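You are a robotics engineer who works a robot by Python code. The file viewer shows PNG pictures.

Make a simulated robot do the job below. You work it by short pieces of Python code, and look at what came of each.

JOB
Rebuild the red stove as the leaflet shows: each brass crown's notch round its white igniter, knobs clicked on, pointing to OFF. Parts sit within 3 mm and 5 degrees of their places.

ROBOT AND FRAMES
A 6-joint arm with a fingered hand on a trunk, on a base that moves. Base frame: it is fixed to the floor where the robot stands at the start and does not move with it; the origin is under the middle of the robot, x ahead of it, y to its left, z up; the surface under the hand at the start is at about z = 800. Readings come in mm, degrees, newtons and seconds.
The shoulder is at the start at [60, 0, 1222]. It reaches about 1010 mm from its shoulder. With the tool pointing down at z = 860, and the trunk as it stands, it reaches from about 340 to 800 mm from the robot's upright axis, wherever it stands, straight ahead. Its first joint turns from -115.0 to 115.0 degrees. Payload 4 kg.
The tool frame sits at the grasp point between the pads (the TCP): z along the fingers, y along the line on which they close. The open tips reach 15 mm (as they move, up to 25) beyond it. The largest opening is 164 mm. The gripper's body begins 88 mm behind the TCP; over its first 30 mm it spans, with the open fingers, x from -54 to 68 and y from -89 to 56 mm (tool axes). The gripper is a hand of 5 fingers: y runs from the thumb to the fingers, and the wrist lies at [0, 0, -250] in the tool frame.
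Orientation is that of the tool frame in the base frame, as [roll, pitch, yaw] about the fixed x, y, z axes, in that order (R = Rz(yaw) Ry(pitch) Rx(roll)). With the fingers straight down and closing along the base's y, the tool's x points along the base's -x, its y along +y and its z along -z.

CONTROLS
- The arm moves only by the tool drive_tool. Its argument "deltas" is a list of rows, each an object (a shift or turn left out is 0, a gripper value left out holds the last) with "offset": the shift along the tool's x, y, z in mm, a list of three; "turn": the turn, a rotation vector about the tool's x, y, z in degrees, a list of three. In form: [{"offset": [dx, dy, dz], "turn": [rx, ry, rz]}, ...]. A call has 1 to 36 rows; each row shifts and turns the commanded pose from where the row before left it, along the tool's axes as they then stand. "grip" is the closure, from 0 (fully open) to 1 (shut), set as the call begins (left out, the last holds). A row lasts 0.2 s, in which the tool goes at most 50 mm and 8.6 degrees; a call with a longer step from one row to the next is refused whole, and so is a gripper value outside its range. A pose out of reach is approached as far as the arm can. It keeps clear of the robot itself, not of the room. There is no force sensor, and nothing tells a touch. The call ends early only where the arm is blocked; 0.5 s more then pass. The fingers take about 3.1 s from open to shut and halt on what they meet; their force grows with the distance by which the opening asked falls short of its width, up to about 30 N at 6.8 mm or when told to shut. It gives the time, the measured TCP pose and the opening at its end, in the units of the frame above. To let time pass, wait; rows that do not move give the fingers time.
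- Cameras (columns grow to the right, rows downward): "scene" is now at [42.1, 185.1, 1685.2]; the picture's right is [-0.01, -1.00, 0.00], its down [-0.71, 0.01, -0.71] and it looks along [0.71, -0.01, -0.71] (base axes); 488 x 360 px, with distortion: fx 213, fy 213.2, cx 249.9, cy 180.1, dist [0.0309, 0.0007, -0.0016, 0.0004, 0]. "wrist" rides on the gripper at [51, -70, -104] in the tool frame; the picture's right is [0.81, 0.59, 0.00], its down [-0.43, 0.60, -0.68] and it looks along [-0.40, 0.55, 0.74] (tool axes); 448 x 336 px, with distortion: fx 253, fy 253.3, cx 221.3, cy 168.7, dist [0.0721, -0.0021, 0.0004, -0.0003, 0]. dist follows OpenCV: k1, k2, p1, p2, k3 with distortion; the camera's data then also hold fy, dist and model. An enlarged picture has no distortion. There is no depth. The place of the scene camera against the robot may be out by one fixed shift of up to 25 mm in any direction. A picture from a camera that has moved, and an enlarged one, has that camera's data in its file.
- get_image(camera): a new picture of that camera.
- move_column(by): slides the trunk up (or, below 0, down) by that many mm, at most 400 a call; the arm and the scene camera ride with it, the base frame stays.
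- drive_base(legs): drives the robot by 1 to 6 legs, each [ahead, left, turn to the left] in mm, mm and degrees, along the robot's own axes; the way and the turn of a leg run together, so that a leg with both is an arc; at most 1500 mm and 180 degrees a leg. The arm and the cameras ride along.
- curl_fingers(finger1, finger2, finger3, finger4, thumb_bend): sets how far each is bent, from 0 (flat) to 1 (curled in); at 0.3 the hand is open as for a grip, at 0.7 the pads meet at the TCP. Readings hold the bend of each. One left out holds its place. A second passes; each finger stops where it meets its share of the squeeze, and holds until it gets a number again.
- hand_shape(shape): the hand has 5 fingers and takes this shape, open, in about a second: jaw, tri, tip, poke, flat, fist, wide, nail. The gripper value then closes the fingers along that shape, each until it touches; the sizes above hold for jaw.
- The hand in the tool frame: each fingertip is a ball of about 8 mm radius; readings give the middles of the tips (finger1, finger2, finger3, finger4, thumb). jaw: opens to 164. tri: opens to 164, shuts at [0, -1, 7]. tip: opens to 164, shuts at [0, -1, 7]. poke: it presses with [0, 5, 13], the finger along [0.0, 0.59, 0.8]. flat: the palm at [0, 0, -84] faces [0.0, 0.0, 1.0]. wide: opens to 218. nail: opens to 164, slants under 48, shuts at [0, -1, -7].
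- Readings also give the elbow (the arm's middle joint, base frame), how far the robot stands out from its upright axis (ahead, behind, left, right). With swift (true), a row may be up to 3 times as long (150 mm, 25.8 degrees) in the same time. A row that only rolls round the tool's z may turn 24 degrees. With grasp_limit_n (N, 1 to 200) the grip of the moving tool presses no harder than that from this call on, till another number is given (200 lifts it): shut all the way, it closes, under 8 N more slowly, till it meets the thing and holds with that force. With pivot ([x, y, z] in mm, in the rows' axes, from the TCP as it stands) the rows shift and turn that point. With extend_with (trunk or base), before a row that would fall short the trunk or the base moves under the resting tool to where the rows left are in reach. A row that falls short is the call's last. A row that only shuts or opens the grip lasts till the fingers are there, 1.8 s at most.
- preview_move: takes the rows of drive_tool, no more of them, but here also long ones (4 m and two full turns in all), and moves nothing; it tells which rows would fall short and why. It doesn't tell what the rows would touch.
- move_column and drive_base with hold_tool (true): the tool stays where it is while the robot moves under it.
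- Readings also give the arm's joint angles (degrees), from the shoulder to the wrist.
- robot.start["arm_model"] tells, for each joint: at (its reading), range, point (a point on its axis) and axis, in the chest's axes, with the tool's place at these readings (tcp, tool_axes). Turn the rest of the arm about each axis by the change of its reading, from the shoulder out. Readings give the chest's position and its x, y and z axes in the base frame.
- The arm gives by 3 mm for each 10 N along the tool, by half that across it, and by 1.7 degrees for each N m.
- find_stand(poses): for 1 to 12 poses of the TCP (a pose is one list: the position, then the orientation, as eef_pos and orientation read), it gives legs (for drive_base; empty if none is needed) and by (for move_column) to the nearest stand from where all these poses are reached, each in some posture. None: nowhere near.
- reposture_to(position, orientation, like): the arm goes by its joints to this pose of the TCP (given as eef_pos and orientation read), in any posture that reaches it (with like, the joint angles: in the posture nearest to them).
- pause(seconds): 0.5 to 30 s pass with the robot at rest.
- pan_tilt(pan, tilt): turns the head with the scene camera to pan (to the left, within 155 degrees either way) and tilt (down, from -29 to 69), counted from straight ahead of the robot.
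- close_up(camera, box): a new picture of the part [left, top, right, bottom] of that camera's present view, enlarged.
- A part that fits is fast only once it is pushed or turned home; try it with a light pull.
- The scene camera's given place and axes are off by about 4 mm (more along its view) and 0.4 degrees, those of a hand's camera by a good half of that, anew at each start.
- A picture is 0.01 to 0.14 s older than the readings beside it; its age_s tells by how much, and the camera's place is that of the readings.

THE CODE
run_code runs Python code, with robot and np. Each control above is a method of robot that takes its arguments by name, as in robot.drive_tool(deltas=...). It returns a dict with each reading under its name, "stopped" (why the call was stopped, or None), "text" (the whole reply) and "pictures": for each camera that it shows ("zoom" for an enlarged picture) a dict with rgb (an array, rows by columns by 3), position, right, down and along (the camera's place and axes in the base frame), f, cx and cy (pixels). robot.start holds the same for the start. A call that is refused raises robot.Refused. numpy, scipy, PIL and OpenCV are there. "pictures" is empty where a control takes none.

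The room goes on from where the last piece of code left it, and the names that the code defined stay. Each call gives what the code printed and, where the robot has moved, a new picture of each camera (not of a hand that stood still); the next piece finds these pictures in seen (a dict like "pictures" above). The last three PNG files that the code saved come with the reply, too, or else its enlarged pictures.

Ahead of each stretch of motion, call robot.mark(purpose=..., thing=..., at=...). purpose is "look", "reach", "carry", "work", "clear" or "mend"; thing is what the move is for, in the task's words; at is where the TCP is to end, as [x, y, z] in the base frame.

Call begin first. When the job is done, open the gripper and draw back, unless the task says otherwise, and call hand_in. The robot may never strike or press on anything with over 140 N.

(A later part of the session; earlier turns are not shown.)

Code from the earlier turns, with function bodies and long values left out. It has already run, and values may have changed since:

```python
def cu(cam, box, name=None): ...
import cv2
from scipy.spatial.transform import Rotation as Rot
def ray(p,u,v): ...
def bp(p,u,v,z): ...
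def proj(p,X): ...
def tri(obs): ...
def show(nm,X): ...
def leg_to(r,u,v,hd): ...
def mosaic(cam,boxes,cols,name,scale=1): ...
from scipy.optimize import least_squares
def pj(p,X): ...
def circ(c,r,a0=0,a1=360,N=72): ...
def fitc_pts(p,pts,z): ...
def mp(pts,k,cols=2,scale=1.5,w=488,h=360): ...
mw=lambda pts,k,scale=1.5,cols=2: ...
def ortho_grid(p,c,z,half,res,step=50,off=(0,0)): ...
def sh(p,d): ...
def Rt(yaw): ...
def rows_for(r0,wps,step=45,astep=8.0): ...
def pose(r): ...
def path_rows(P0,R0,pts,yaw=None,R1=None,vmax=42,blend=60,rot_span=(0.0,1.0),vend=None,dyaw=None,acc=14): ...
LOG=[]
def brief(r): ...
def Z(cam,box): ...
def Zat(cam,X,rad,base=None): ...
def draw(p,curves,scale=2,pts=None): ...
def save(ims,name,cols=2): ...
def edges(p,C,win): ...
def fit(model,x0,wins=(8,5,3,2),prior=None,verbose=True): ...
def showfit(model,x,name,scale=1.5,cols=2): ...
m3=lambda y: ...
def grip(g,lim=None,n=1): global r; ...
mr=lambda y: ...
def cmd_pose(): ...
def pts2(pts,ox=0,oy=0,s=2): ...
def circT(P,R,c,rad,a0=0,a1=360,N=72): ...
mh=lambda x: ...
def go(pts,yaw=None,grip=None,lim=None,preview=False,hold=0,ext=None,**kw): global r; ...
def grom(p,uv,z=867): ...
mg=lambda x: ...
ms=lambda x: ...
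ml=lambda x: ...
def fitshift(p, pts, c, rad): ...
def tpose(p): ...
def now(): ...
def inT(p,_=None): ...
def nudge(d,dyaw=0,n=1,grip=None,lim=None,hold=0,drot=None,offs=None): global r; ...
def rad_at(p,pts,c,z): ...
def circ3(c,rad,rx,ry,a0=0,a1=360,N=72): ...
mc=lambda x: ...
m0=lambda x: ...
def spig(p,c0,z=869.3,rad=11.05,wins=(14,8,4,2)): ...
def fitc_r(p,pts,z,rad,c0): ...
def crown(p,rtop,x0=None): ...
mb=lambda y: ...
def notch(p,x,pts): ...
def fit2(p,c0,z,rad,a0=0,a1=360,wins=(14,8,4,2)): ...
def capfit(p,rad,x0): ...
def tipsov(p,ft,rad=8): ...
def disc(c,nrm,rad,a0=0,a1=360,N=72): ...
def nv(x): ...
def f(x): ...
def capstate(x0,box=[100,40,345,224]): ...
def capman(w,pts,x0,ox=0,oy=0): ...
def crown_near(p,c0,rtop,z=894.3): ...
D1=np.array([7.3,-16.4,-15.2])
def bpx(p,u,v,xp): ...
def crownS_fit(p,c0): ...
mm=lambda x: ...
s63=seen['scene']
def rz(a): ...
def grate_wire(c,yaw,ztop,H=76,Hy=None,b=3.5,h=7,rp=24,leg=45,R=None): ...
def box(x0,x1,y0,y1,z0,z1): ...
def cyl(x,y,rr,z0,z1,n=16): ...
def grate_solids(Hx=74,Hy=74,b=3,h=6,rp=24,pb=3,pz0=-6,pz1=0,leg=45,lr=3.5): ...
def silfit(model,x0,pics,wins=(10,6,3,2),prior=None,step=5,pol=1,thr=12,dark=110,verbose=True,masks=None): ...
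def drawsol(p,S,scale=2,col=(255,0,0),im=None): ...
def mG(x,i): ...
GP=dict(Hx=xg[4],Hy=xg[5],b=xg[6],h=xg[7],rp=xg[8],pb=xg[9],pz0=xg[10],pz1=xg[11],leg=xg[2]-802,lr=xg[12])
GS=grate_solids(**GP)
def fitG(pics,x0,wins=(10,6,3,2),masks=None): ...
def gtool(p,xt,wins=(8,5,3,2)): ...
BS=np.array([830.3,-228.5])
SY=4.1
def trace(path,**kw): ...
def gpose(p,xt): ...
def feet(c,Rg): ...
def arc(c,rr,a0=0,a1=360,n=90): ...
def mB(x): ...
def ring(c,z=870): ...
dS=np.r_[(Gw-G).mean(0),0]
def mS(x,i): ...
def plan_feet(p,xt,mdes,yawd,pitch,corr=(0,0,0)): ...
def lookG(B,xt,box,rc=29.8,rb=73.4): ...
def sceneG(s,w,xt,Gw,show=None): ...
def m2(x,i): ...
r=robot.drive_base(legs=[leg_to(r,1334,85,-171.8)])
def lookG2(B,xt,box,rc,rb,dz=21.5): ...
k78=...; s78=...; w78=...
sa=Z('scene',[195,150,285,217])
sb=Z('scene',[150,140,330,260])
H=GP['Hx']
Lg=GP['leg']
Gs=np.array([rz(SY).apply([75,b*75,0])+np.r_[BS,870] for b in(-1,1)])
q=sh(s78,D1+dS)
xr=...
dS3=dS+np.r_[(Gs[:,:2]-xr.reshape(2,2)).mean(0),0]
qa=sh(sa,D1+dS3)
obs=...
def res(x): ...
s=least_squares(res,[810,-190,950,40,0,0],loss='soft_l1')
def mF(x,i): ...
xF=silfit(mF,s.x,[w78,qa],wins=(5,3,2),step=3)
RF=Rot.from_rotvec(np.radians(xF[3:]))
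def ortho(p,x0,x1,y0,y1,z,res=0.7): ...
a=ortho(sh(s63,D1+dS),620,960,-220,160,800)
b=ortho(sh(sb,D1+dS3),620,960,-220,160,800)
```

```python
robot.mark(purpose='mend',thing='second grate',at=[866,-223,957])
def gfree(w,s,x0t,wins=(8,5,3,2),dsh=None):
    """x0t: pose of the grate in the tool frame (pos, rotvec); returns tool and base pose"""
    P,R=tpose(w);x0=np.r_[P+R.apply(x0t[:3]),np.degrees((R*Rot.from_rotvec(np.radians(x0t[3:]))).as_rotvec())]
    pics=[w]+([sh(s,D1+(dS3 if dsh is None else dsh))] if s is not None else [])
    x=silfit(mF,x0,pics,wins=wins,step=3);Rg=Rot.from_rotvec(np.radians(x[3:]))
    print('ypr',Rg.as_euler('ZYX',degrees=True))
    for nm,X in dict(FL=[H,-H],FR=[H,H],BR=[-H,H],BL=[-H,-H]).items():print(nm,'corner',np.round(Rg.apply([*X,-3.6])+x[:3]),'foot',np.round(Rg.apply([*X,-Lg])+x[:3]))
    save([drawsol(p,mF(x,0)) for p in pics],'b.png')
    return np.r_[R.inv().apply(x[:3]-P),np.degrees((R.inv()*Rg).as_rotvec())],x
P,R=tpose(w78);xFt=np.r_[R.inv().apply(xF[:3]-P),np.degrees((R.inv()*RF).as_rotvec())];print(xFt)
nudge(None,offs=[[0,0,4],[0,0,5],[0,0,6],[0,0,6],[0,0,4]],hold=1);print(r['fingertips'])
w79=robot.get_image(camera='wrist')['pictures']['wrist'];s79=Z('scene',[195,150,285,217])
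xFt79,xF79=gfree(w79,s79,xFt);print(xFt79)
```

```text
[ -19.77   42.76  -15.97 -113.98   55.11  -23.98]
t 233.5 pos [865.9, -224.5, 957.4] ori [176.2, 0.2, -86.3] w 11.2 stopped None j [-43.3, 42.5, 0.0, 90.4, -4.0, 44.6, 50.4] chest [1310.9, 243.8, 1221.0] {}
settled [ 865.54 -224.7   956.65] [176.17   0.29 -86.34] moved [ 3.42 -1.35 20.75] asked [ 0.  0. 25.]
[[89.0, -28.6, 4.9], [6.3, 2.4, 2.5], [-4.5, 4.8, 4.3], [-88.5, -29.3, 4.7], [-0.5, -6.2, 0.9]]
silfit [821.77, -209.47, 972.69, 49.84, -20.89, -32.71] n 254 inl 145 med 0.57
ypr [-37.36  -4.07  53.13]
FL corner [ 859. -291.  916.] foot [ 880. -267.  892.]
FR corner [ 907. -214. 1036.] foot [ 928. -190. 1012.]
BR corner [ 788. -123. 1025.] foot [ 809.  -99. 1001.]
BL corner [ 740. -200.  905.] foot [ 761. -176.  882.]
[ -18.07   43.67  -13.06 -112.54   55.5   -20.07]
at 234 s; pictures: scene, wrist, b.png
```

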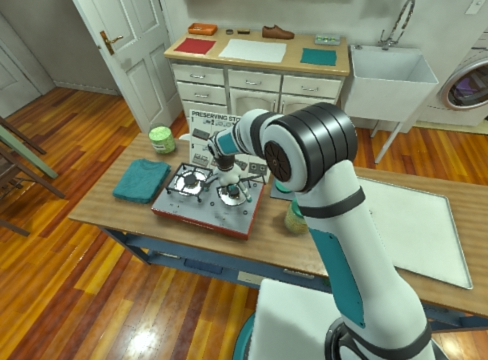

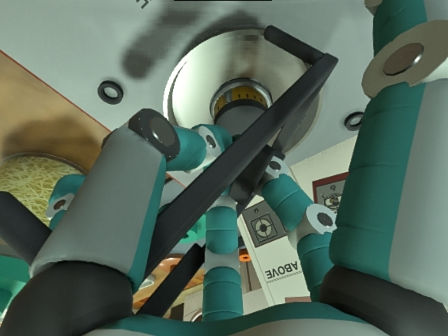

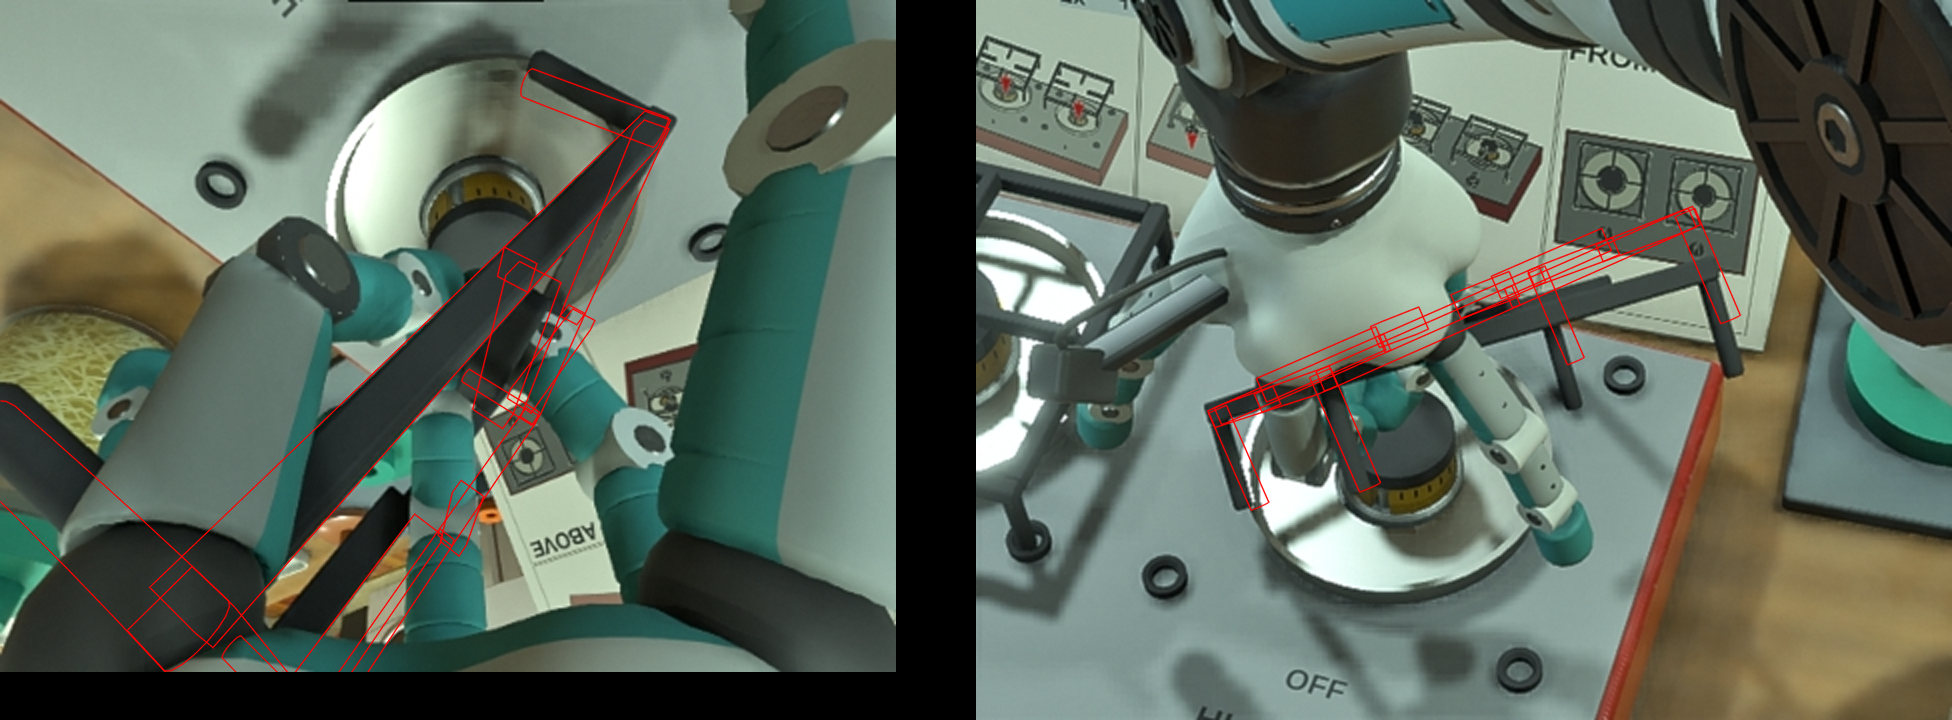

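```python
def gpts(obs,x0):
    def res(x):
        R=Rot.from_rotvec(np.radians(x[3:]));return np.concatenate([(pj(p,[R.apply(X)+x[:3]])[0]-np.array(u)/2) for p,u,X in obs])
    s=least_squares(res,x0,loss='soft_l1');print(np.round(s.fun,1));return s.x
CN=dict(FL=[H,-H,-2],FR=[H,H,-2],BR=[-H,H,-2],BL=[-H,-H,-2]);FT={k:[v[0],v[1],-Lg] for k,v in CN.items()}
q=sh(s79,D1+dS3)
x=gpts([(q,(238,412),CN['FL']),(q,(267,505),FT['FL']),(q,(346,385),CN['FR']),(q,(392,487),FT['FR']),(q,(732,268),CN['BR']),(q,(757,372),FT['BR']),(q,(596,403),FT['BL']),(w79,(658,122),CN['FL']),(w79,(535,62),FT['FL'])],xF79)
def totool(w,x):
    P,R=tpose(w);return np.r_[R.inv().apply(x[:3]-P),np.degrees((R.inv()*Rot.from_rotvec(np.radians(x[3:]))).as_rotvec())]
xFt79,xF79=gfree(w79,s79,totool(w79,x),wins=(5,3,2));print(xFt79)
save([cv2.resize(w79['rgb'],None,fx=3,fy=3,interpolation=cv2.INTER_CUBIC)],'a.png')
```

```text
[ 0.2  0.1  0.8  2.9  3.5 -1.5 -1.8  5.5 -2.2 -1.2  1.6  0.6 -0.1 -0.1  0.8  1.4  0.1 -1.1]
silfit [826.07, -204.29, 964.11, 47.16, -28.04, -35.36] n 484 inl 275 med 0.6
ypr [-42.97  -9.35  53.35]
FL corner [ 859. -292.  915.] foot [ 884. -272.  891.]
FR corner [ 906. -213. 1034.] foot [ 930. -193. 1010.]
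BR corner [ 797. -112. 1009.] foot [822. -92. 986.]
BL corner [ 751. -191.  890.] foot [ 775. -171.  867.]
[ -22.92   38.49   -4.79 -112.26   51.57  -11.71]
at 234 s; pictures: b.png, a.png
```

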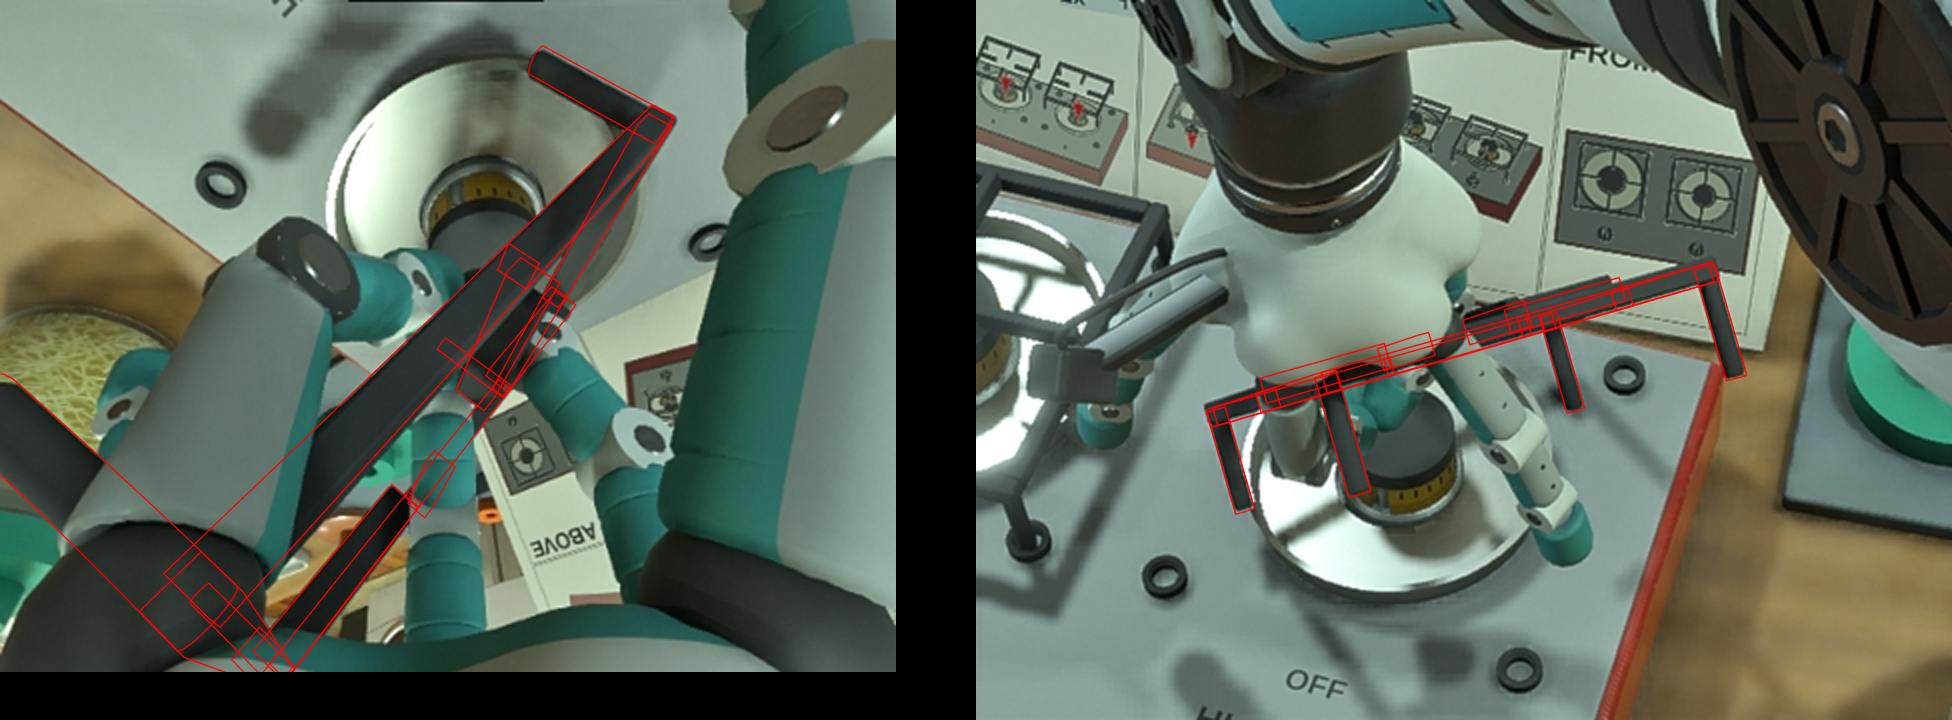

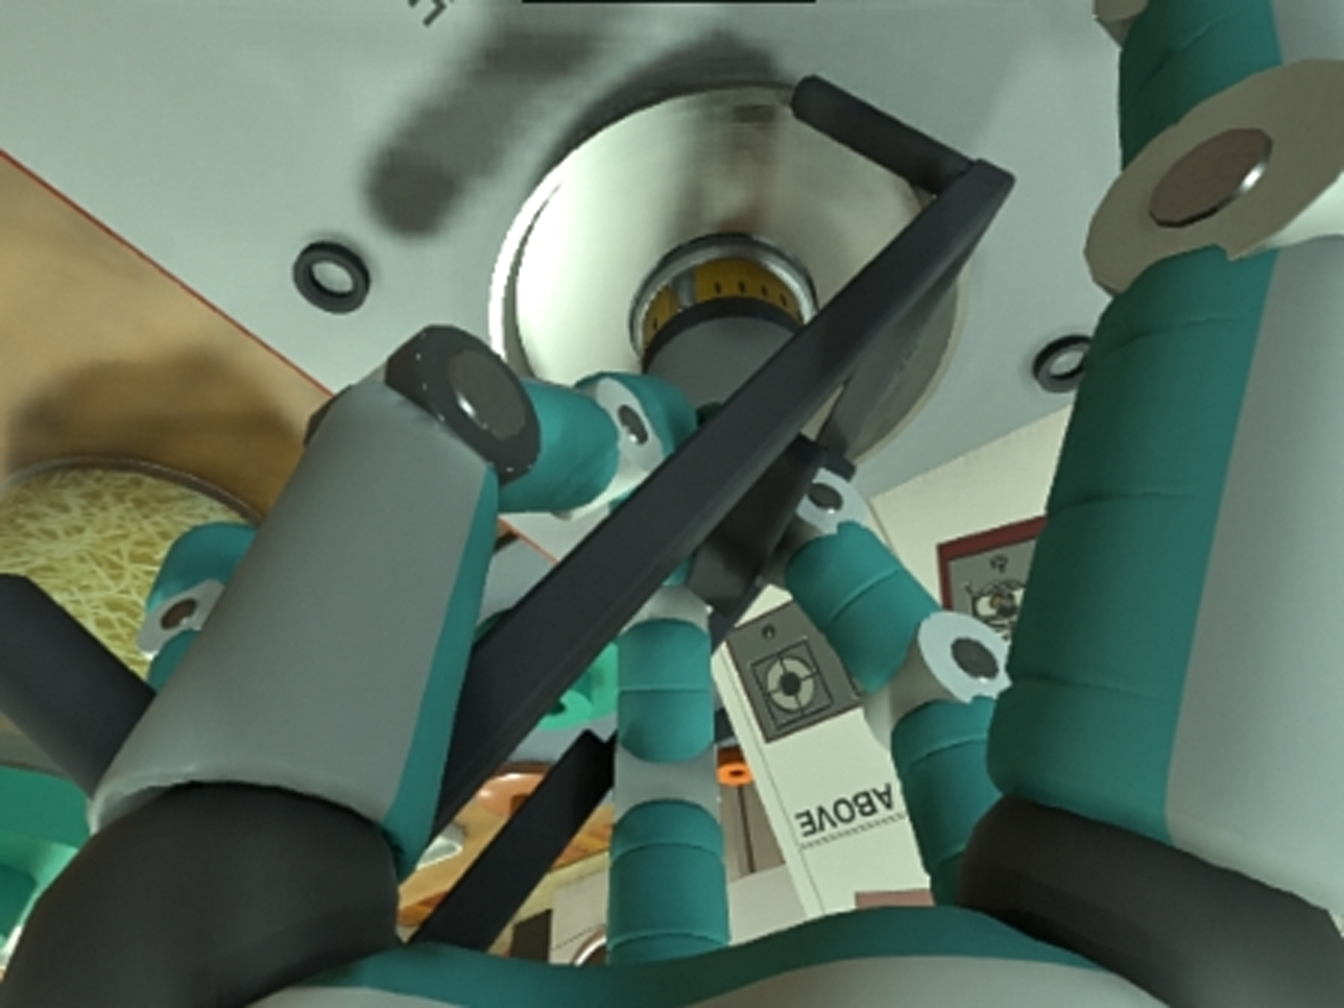

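```python
robot.mark(purpose='mend',thing='second grate',at=[826,-190,1040])
nudge(None,offs=[[-3,2,4],[-7,5,7],[-9,7,8],[-9,7,8],[-7,6,10],[-4,4,12],[-1,2,13],[0,1,12],[0,0,7]],hold=2);print(r['fingertips'])
w80=robot.get_image(camera='wrist')['pictures']['wrist'];s80=Z('scene',[190,130,300,212])
save([cv2.resize(w80['rgb'],None,fx=2,fy=2,interpolation=cv2.INTER_CUBIC),cv2.resize(s80['rgb'],None,fx=2,fy=2,interpolation=cv2.INTER_CUBIC)],'a.png')
```

```text
t 235.9 pos [825.8, -190.0, 1037.2] ori [176.7, 0.2, -86.3] w 10.8 stopped None j [-38.1, 35.6, 0.0, 89.1, -3.0, 52.8, 44.1] chest [1310.5, 243.9, 1220.9] {}
settled [ 823.08 -192.18 1036.64] [176.47   0.27 -86.12] moved [-42.46  32.51  79.99] asked [-40.  34.  81.]
[[88.9, -30.0, 3.8], [5.1, 4.4, 3.2], [-6.2, 3.5, 3.9], [-88.5, -29.3, 4.7], [-0.5, -6.2, 0.9]]
at 236 s; pictures: scene, wrist, a.png
```

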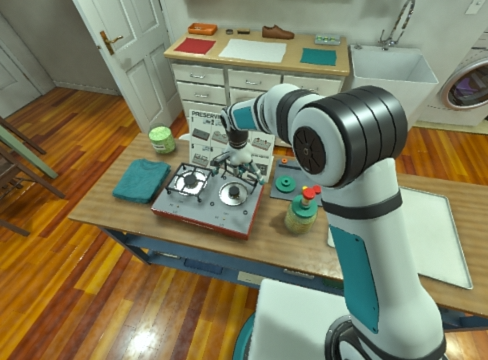

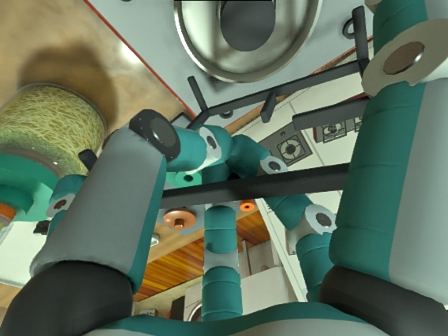

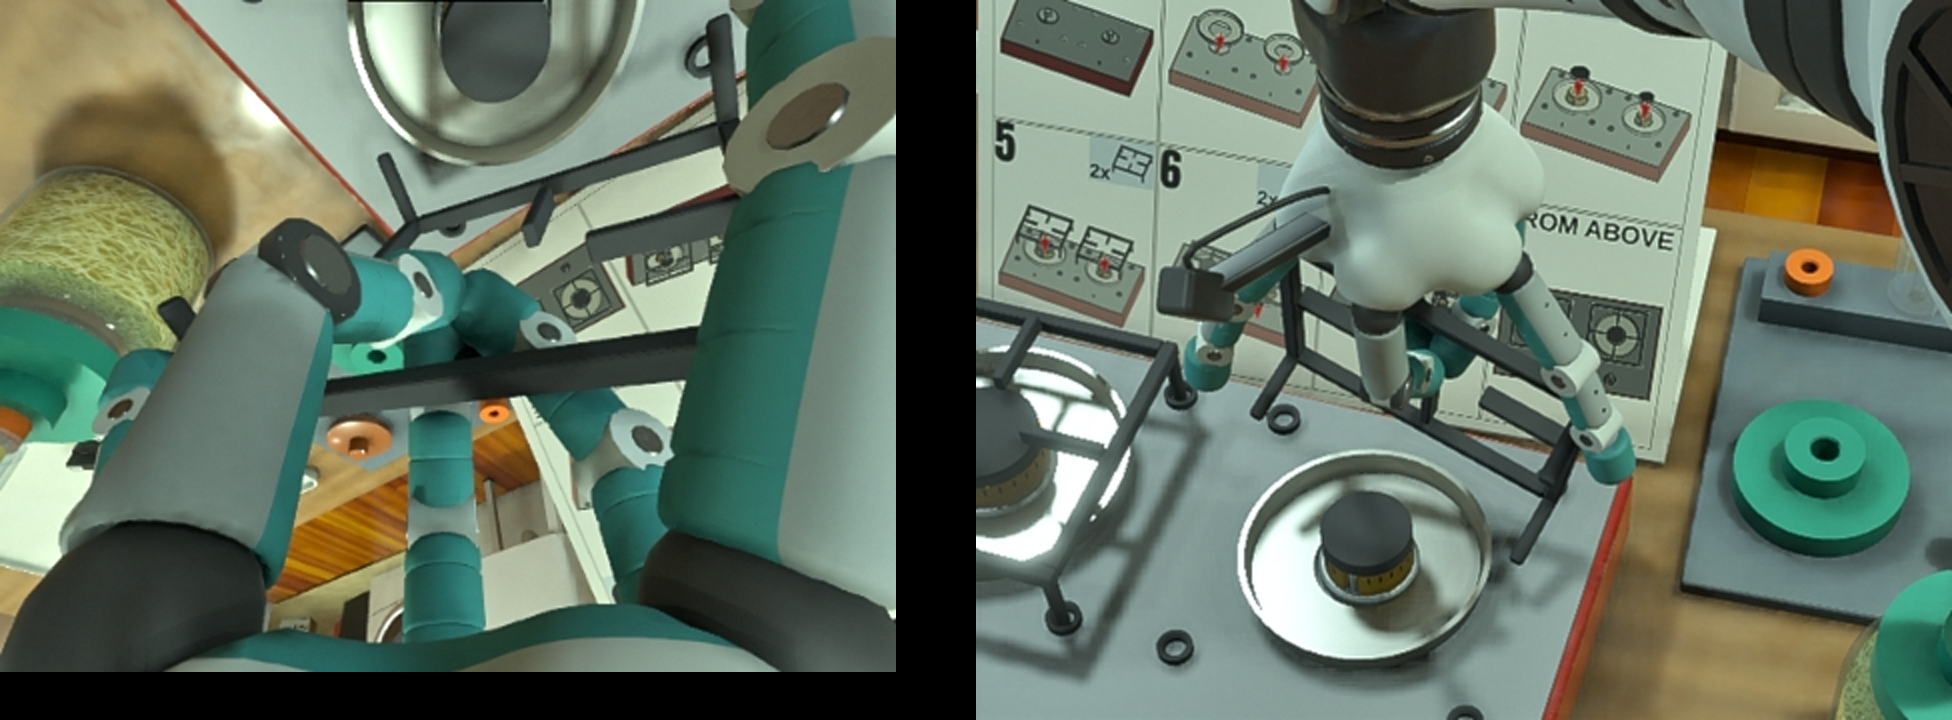

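```python
q=sh(s80,D1+dS3)
x=gpts([(q,(317,352),CN['BL']),(q,(280,413),FT['BL']),(q,(580,492),CN['BR']),(q,(542,558),FT['BR']),(w80,(413,222),CN['BR']),(w80,(385,158),FT['BR']),(w80,(728,128),CN['BL']),(w80,(718,20),FT['BL']),(w80,(170,303),FT['FR'])],[800,-190,980,0,-65,0])
xFt80,xF80=gfree(w80,s80,totool(w80,x),wins=(5,3,2));print(xFt80)
P,R=tpose(w80);Rg=Rot.from_rotvec(np.radians(xF80[3:]))
for nm,X in dict(barmid=[H,0,-3.6],prongend=[26.5,0,0],FL=CN['FL'],FR=CN['FR']).items():print(nm,R.inv().apply(Rg.apply(X)+xF80[:3]-P))
print('tips in grate frame',Rg.inv().apply(R.apply(r['fingertips'])+P-xF80[:3]))
```

```text
[ 1.7 -2.4 -0.4  0.4 -1.  -1.4 -1.   0.1  1.4  1.8 -0.8 -2.6 -0.6  1.1 -1.7 -1.9  0.2 -0. ]
silfit [788.23, -204.35, 984.1, -15.76, -71.81, 4.68] n 662 inl 351 med 0.7
ypr [ 33.88 -67.77 -41.33]
FL corner [ 809. -262. 1071.] foot [ 846. -268. 1060.]
FR corner [ 822. -117. 1034.] foot [ 859. -123. 1023.]
BR corner [ 775. -148.  895.] foot [ 812. -155.  884.]
BL corner [ 761. -293.  932.] foot [ 799. -300.  921.]
[ 10.03  32.29  54.59 -82.48  84.12  80.29]
barmid [ -3.7    8.59 -15.45]
prongend [ 4.9  25.13 29.59]
FL [ 67.66  22.83 -34.17]
FR [-75.78  -2.62   2.55]
tips in grate frame [[ 49.46 -77.16 -65.42]
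 [ 56.95  -3.13 -13.76]
 [ 58.72   7.98 -12.21]
 [ 82.76  92.31 -24.9 ]
 [ 63.07   3.45 -22.02]]
at 236 s; pictures: b.png
```

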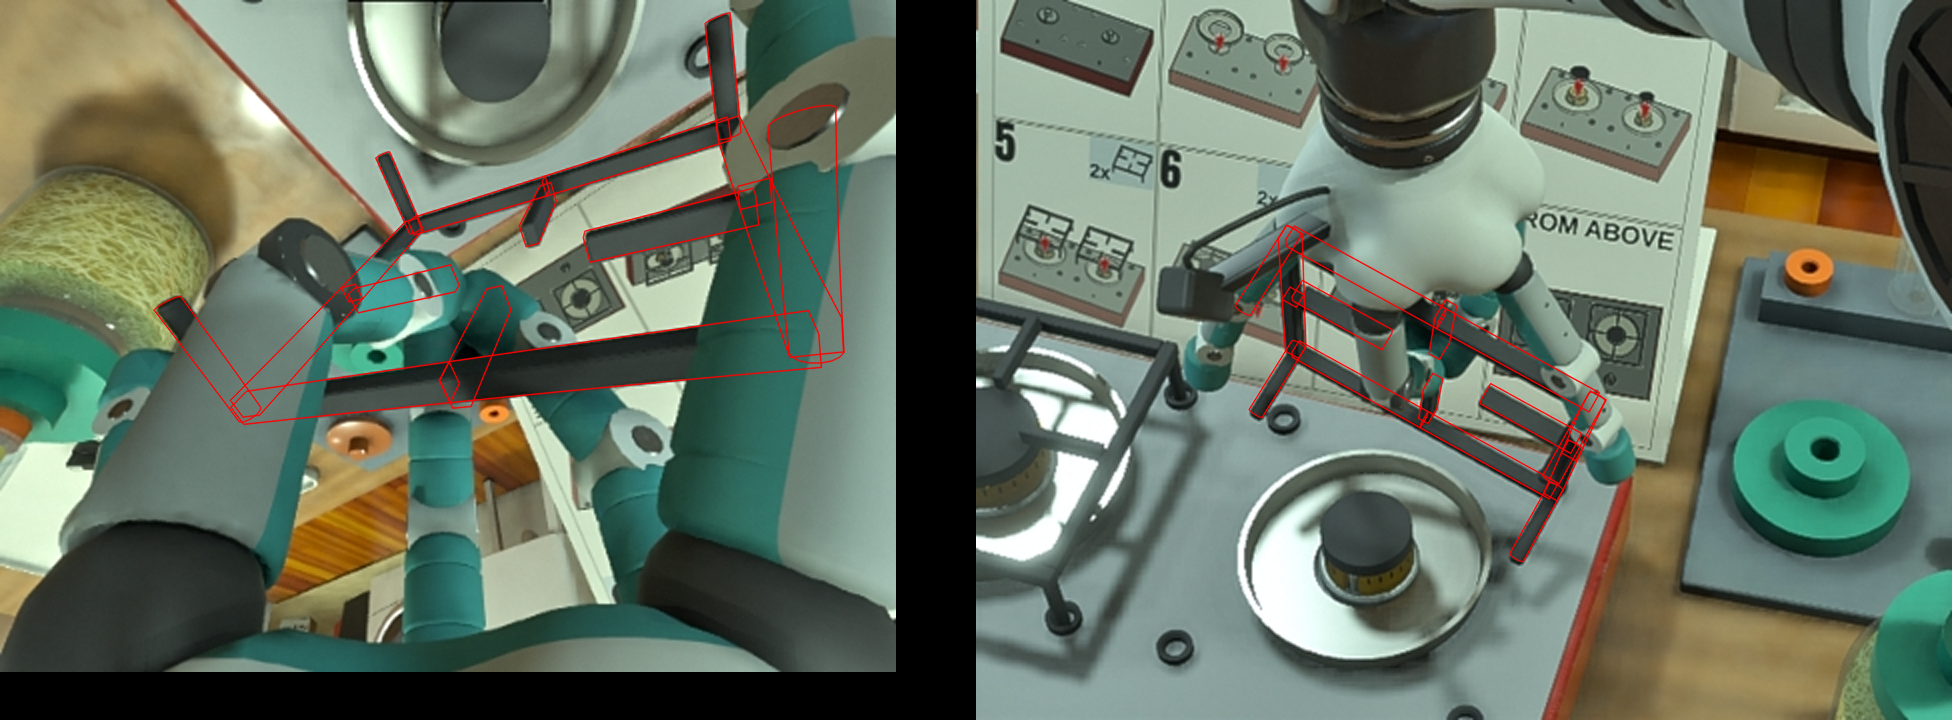

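```python
print(r['bend'])
robot.mark(purpose='mend',thing='second grate',at=[745,-234,1045])
go([[790,-208,1048],[745,-234,1046]],R1=Rt(SY-90),vmax=18,acc=4,blend=30)
r=robot.curl_fingers(finger1=0.0,finger4=0.0);LOG.append(r);print(r['fingertips'],r['bend'])
w81=robot.get_image(camera='wrist')['pictures']['wrist'];s81=Z('scene',[195,140,285,207])
save([cv2.resize(w81['rgb'],None,fx=2,fy=2,interpolation=cv2.INTER_CUBIC),cv2.resize(s81['rgb'],None,fx=2,fy=2,interpolation=cv2.INTER_CUBIC)],'a.png')
```

```text
[0.27, 0.72, 0.71, 0.27, 0.68]
t 238.1 pos [744.9, -235.0, 1044.4] ori [-179.6, 0.3, -85.9] w 10.8 stopped None j [-35.0, 51.8, 0.0, 59.6, 0.1, 68.9, 38.8] chest [1309.1, 243.1, 1222.2] {}
err [-0.1 -1.  -1.6] rows 9
[[110.1, -37.2, -9.5], [7.8, 4.5, 4.9], [-7.2, 5.3, 5.0], [-111.4, -36.2, -11.0], [0.4, -7.2, 2.5]] [0.08, 0.7, 0.7, 0.01, 0.67]
at 240 s; pictures: scene, wrist, a.png
```

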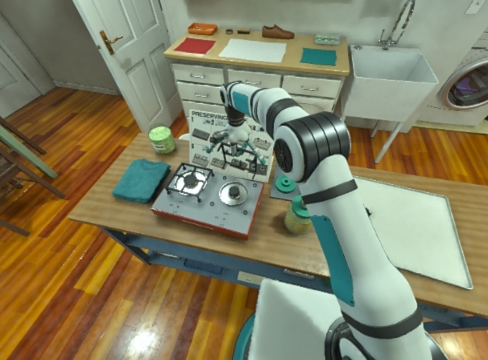

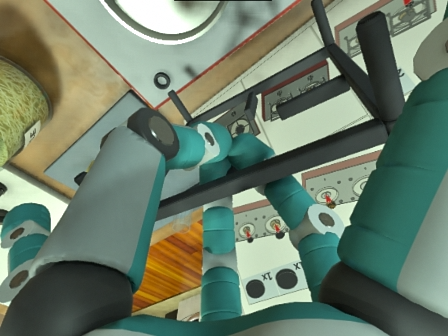

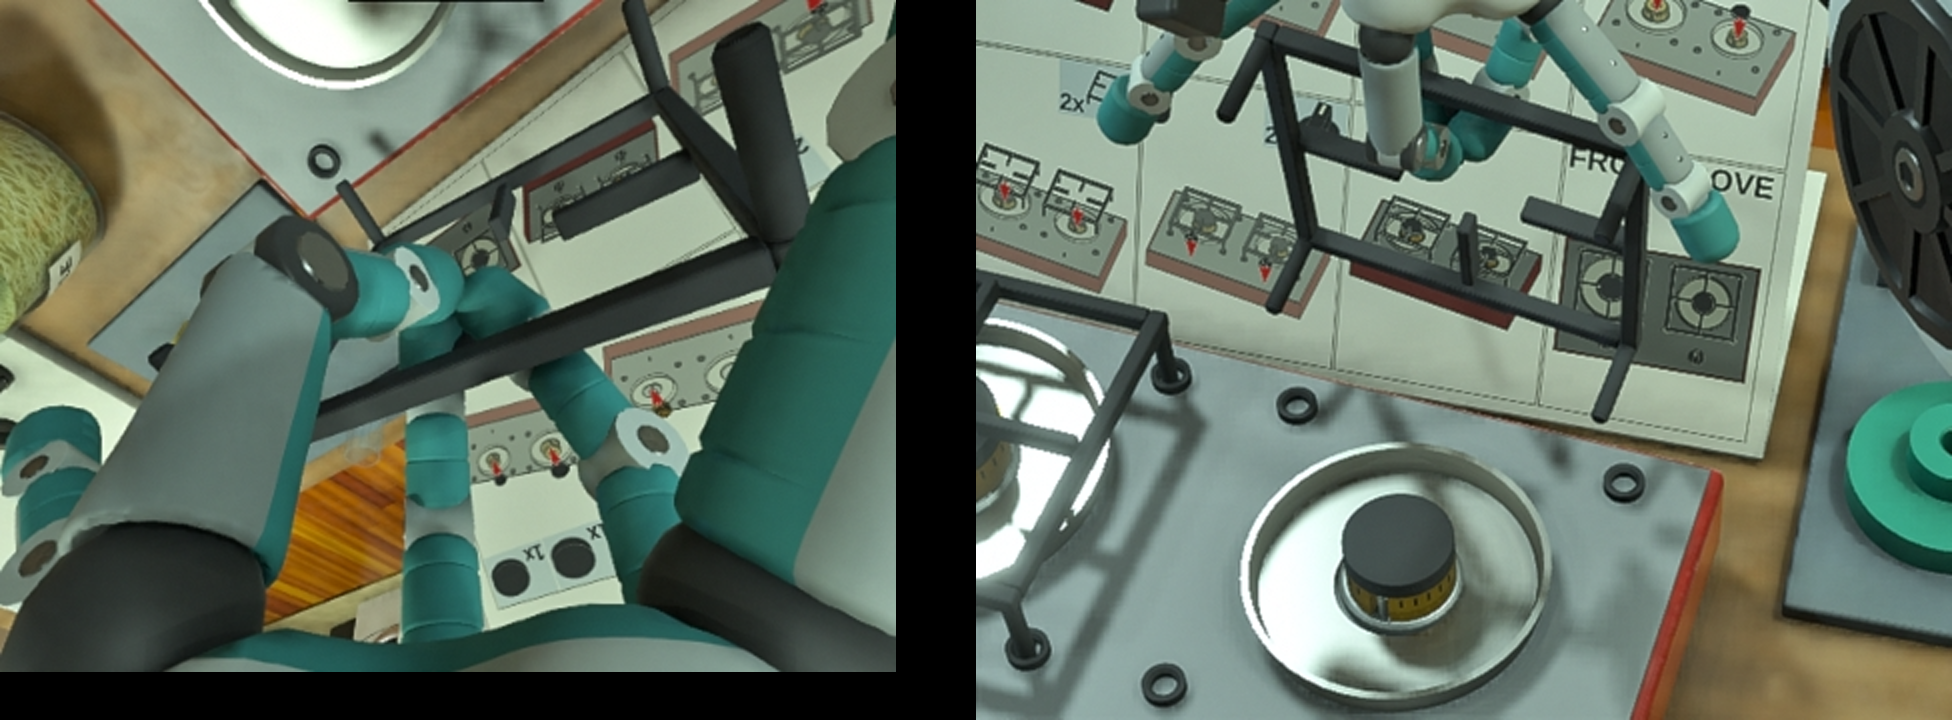

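```python
q=sh(s81,D1+dS3)
x=gpts([(q,(330,243),CN['BL']),(q,(298,308),FT['BL']),(q,(652,343),CN['BR']),(q,(624,416),FT['BR']),(q,(292,35),CN['FL']),(q,(250,117),FT['FL']),(w81,(380,243),CN['BR']),(w81,(342,185),FT['BR']),(w81,(660,97),CN['BL']),(w81,(740,42),FT['FL']),(w81,(778,255),CN['FL'])],[720,-234,980,0,-70,0])
xFt81,xF81=gfree(w81,s81,totool(w81,x),wins=(5,3,2));print(xFt81)
GR={k:np.r_[BS,870]+rz(SY).apply([a*75,b*75,0]) for k,(a,b) in dict(FL=(1,-1),FR=(1,1),BR=(-1,1),BL=(-1,-1)).items()}
def grom(p,k,wins=(10,6,3,2)):
    return silfit(lambda x,i:[cyl(x[0],x[1],8.9,864,870,20)],GR[k][:2],[p],wins=wins,step=2,dark=130,verbose=False)-GR[k][:2]
print('scene grommet offsets',[grom(q,k) for k in('BR','BL','FL')],'wrist',grom(w81,'BR'),GR)
print(cmd_pose()[0],tpose(w81)[0])
```

```text
[ 2.7 -4.  -0.1  1.7  2.4 -0.6  0.   2.9  4.2 -2.3  3.  -1.2  2.1 -0.  -0.9 -3.8  0.9 -0.1 -0.8 -0.2  6.6 -1.6]
silfit [717.45, -238.62, 987.32, -3.63, -78.81, 3.87] n 855 inl 407 med 0.86
ypr [ 23.86 -77.84 -23.7 ]
FL corner [ 736. -307. 1066.] foot [ 775. -307. 1059.]
FR corner [ 735. -157. 1054.] foot [ 773. -158. 1046.]
BR corner [ 706. -170.  907.] foot [ 745. -170.  899.]
BL corner [ 707. -320.  920.] foot [ 746. -320.  912.]
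[  3.43  26.38  59.3  -78.52  79.35  69.96]
scene grommet offsets [array([0.6 , 1.64]), array([-0.68,  1.94]), array([-0.44,  0.14])] wrist [-1.31  2.77] {'FL': array([ 910.47, -297.95,  870.  ]), 'FR': array([ 899.75, -148.33,  870.  ]), 'BR': array([ 750.13, -159.05,  870.  ]), 'BL': array([ 760.85, -308.67,  870.  ])}
[ 744.88 -233.65 1046.2 ] [ 743.32 -233.47 1046.72]
at 240 s; pictures: scene, wrist, b.png
```

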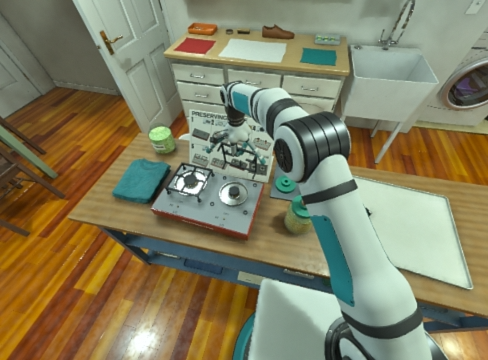

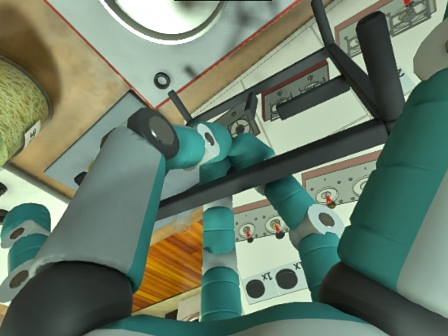

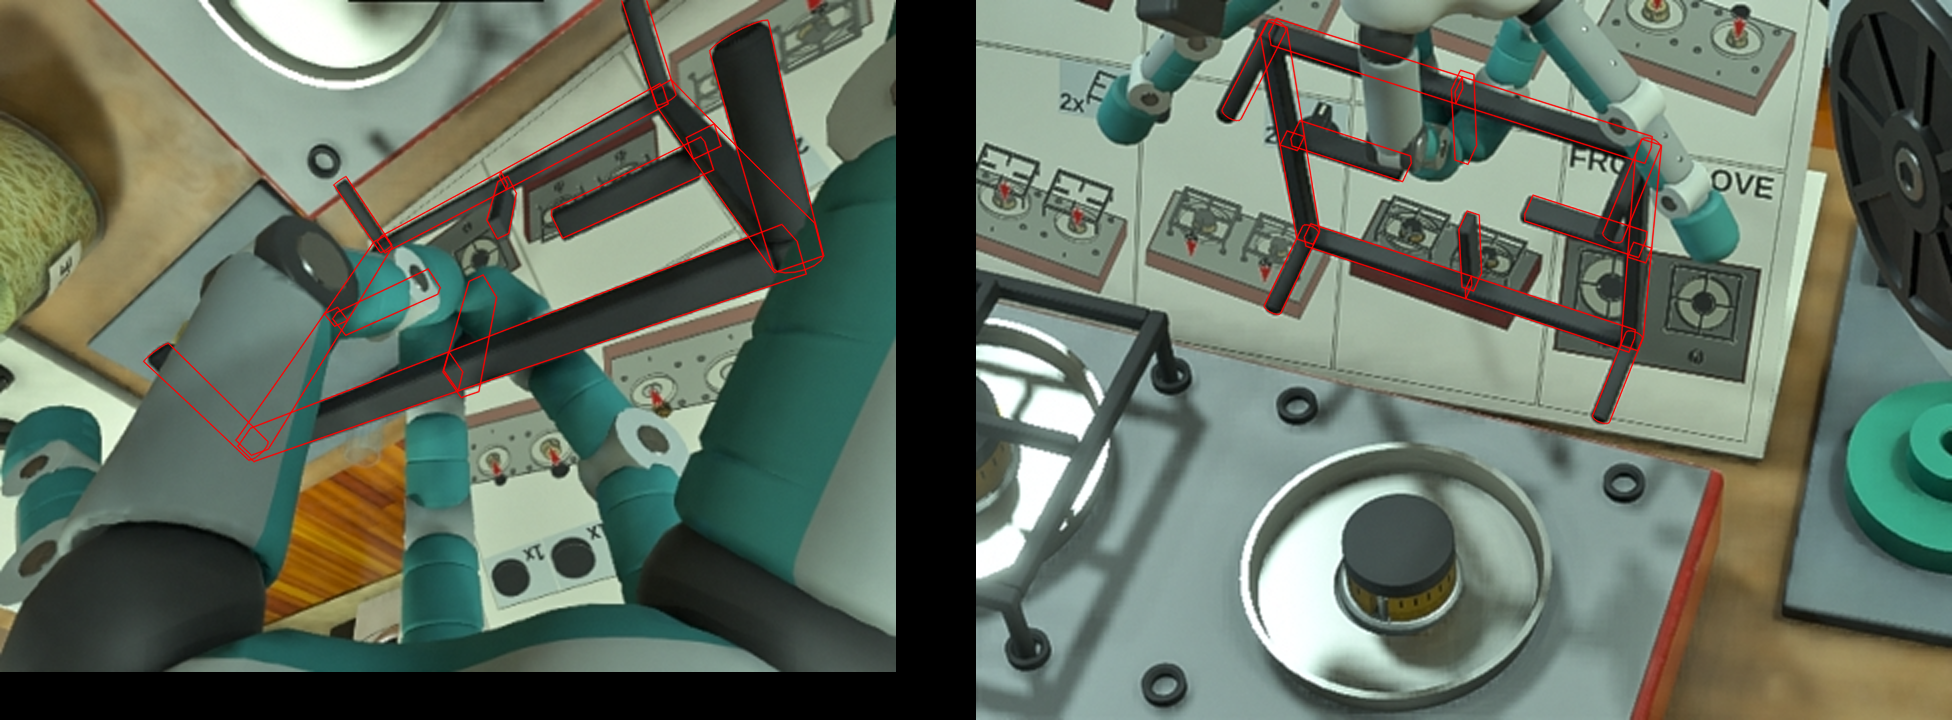

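```python
def gjoint(w,s,xt,gs=('BR','BL'),gw=('BR',),wins=(8,5,3,2)):
    """grate pose against the grommets: each camera's place may shift a little"""
    P,R=tpose(w);x0=np.r_[P+R.apply(xt[:3]),np.degrees((R*Rot.from_rotvec(np.radians(xt[3:]))).as_rotvec())]
    q=sh(s,D1+dS3)
    xw=silfit(mF,x0,[w],wins=wins,step=3)
    def m(x,i):
        sft=x[6:9] if i==0 else x[9:12]
        return [a+sft for a in mF(x,i)+[cyl(*GR[k][:2],8.9,864,870,20) for k in (gw if i==0 else gs)]]
    y0=np.r_[xw,0,0,0,0,0,0]
    x=silfit(m,y0,[w,q],wins=wins,step=2.5,prior=lambda y:np.r_[y[6:9]*.6,y[9:12]*.4],dark=130)
    Rg=Rot.from_rotvec(np.radians(x[3:6]));ya=Rg.apply([0,1,0]);xa=Rg.apply([1,0,0])
    print('pitch',np.degrees(np.arcsin(xa[2])).round(1),'bar az',np.degrees(np.arctan2(ya[1],ya[0])).round(1),'bar slope',np.degrees(np.arcsin(ya[2])).round(1))
    for k in GR:print(k,'foot - grommet top',np.round(Rg.apply(FT[k])+x[:3]-GR[k],1))
    print('front bar in tool',R.inv().apply(Rg.apply([H,0,-3.6])+xw[:3]-P))
    save([drawsol(p,m(x,i)) for i,p in enumerate((w,q))],'b.png')
    return totool(w,xw),x,Rg
xt,x81,Rg=gjoint(w81,s81,xFt81)
P,R=tpose(w81);P=P-x81[6:9]
ya=Rg.apply([0,1,0]);dR,_=Rot.align_vectors([rz(SY).apply([0,1,0])],[ya])
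m=(Rg.apply(FT['BR'])+Rg.apply(FT['BL']))/2+x81[:3];md=(GR['BR']+GR['BL'])/2+[0.5,0,12]
d=md-dR.apply(m-P)-P;dr=np.degrees(dR.as_rotvec());print(d,dr)
nudge(None,offs=[d*f for f in(.12,.25,.28,.23,.12)],drot=dr,hold=2);print(r['fingertips'])
w82=robot.get_image(camera='wrist')['pictures']['wrist'];s82=Z('scene',[200,145,280,205])
xt82,x82,Rg=gjoint(w82,s82,xt)
```

```text
silfit [716.79, -238.19, 987.55, -3.5, -78.36, 3.48] n 431 inl 379 med 0.3
silfit [718.36, -241.41, 987.93, -3.49, -78.34, 3.33, -1.74, 3.26, -0.6, -1.33, 1.07, -2.28] n 1127 inl 965 med 0.35
pitch 77.6 bar az 90.3 bar slope -4.4
FL foot - grommet top [-134.3  -13.   188.4]
FR foot - grommet top [-124.5  -12.8  176.8]
BR foot - grommet top [ -5.  -13.7  30.1]
BL foot - grommet top [-14.9 -13.8  41.7]
front bar in tool [ -1.66   7.76 -13.49]
[ 10.88   2.77 -23.49] [4.43 0.32 3.74]
t 241.3 pos [755.2, -231.0, 1022.4] ori [-179.6, 4.5, -82.1] w 99.9 stopped None j [-36.6, 53.4, 0.0, 60.1, -3.6, 69.4, 38.0] chest [1309.2, 243.1, 1222.2] {}
settled [ 754.97 -231.75 1023.72] [-179.67    4.66  -82.06] moved [ 11.65   1.73 -23.  ] asked [ 10.88   2.77 -23.49]
[[110.1, -37.2, -9.5], [7.8, 4.5, 4.9], [-7.2, 5.3, 5.0], [-111.4, -36.2, -11.0], [0.4, -7.2, 2.5]]
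silfit [728.99, -234.38, 964.4, 2.72, -78.55, 4.28] n 451 inl 382 med 0.34
silfit [729.02, -236.69, 964.62, 2.68, -78.64, 4.05, -0.29, 2.35, -0.72, -1.04, 1.33, -1.7] n 1203 inl 1018 med 0.32
pitch 78.7 bar az 94.5 bar slope -0.5
FL foot - grommet top [-118.7   -8.7  160.4]
FR foot - grommet top [-119.7   -8.5  159.2]
BR foot - grommet top [ 0.6 -1.3 11.9]
BL foot - grommet top [ 1.5 -1.4 13.1]
front bar in tool [ -1.55   7.73 -13.59]
at 241 s; pictures: scene, wrist, b.png
```

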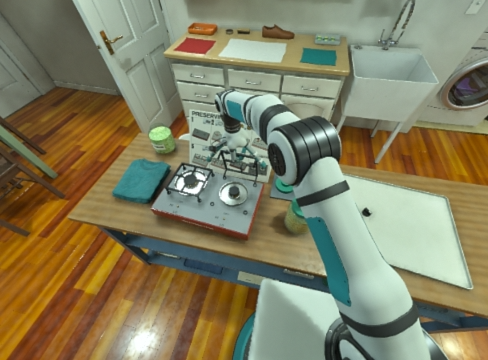

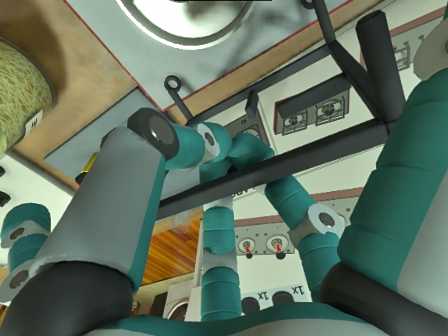

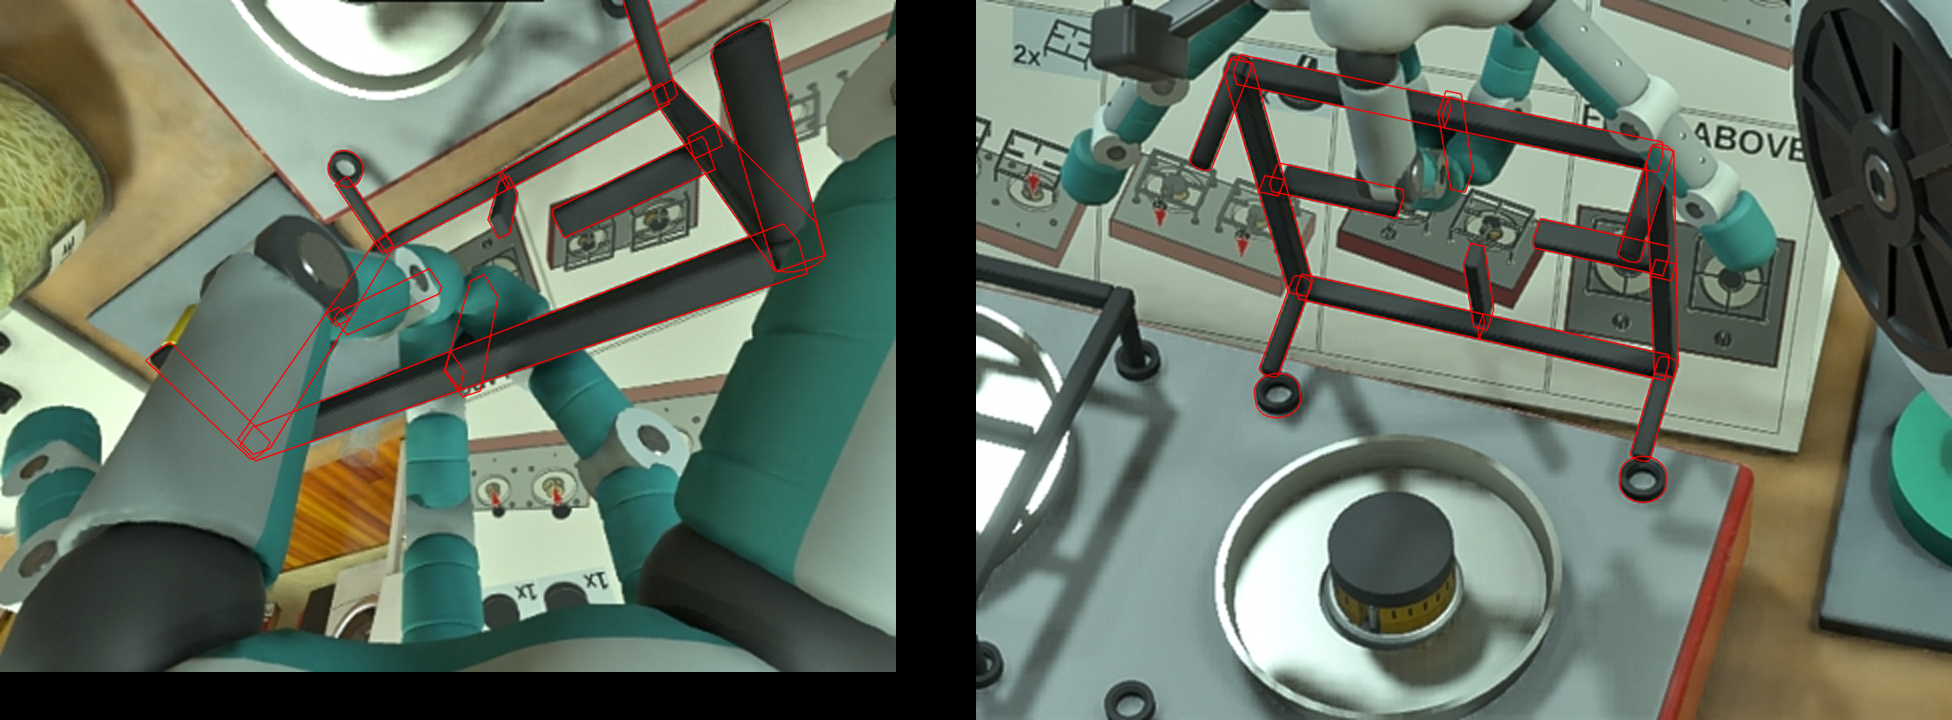

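```python
robot.mark(purpose='carry',thing='second grate',at=[905,-223,896])
nudge(None,offs=[[-.5,.9,-4],[-.5,.6,-5],[0,0,-4],[2,.1,-2],[4,.3,-.5],[4,.3,0]],hold=1)
w83=robot.get_image(camera='wrist')['pictures']['wrist'];s83=Z('scene',[200,145,280,205])
xt83,x83,Rg=gjoint(w83,s83,xt82,wins=(14,10,6,3,2))
```

```text
t 243.4 pos [764.0, -229.5, 1007.4] ori [-179.7, 4.5, -82.1] w 99.9 stopped None j [-37.1, 53.0, 0.0, 63.2, -3.7, 66.5, 38.7] chest [1309.6, 243.4, 1222.3] {}
settled [ 764.27 -230.23 1007.89] [-179.91    4.55  -82.05] moved [  9.3    1.52 -15.83] asked [  9.    2.2 -15.5]
silfit [735.2, -233.03, 954.12, 2.49, -76.95, 3.21] n 449 inl 371 med 0.34
silfit [735.47, -235.39, 954.89, 2.5, -77.06, 3.01, -0.36, 2.44, -1.09, -0.97, 1.36, -1.56] n 1120 inl 986 med 0.35
pitch 77.1 bar az 93.6 bar slope 0.1
FL foot - grommet top [-111.5   -8.8  148.4]
FR foot - grommet top [-110.3   -8.4  148.6]
BR foot - grommet top [5.8 0.3 2.1]
BL foot - grommet top [4.6 0.  1.9]
front bar in tool [ -1.1    8.92 -18.63]
at 243 s; pictures: scene, wrist, b.png
```

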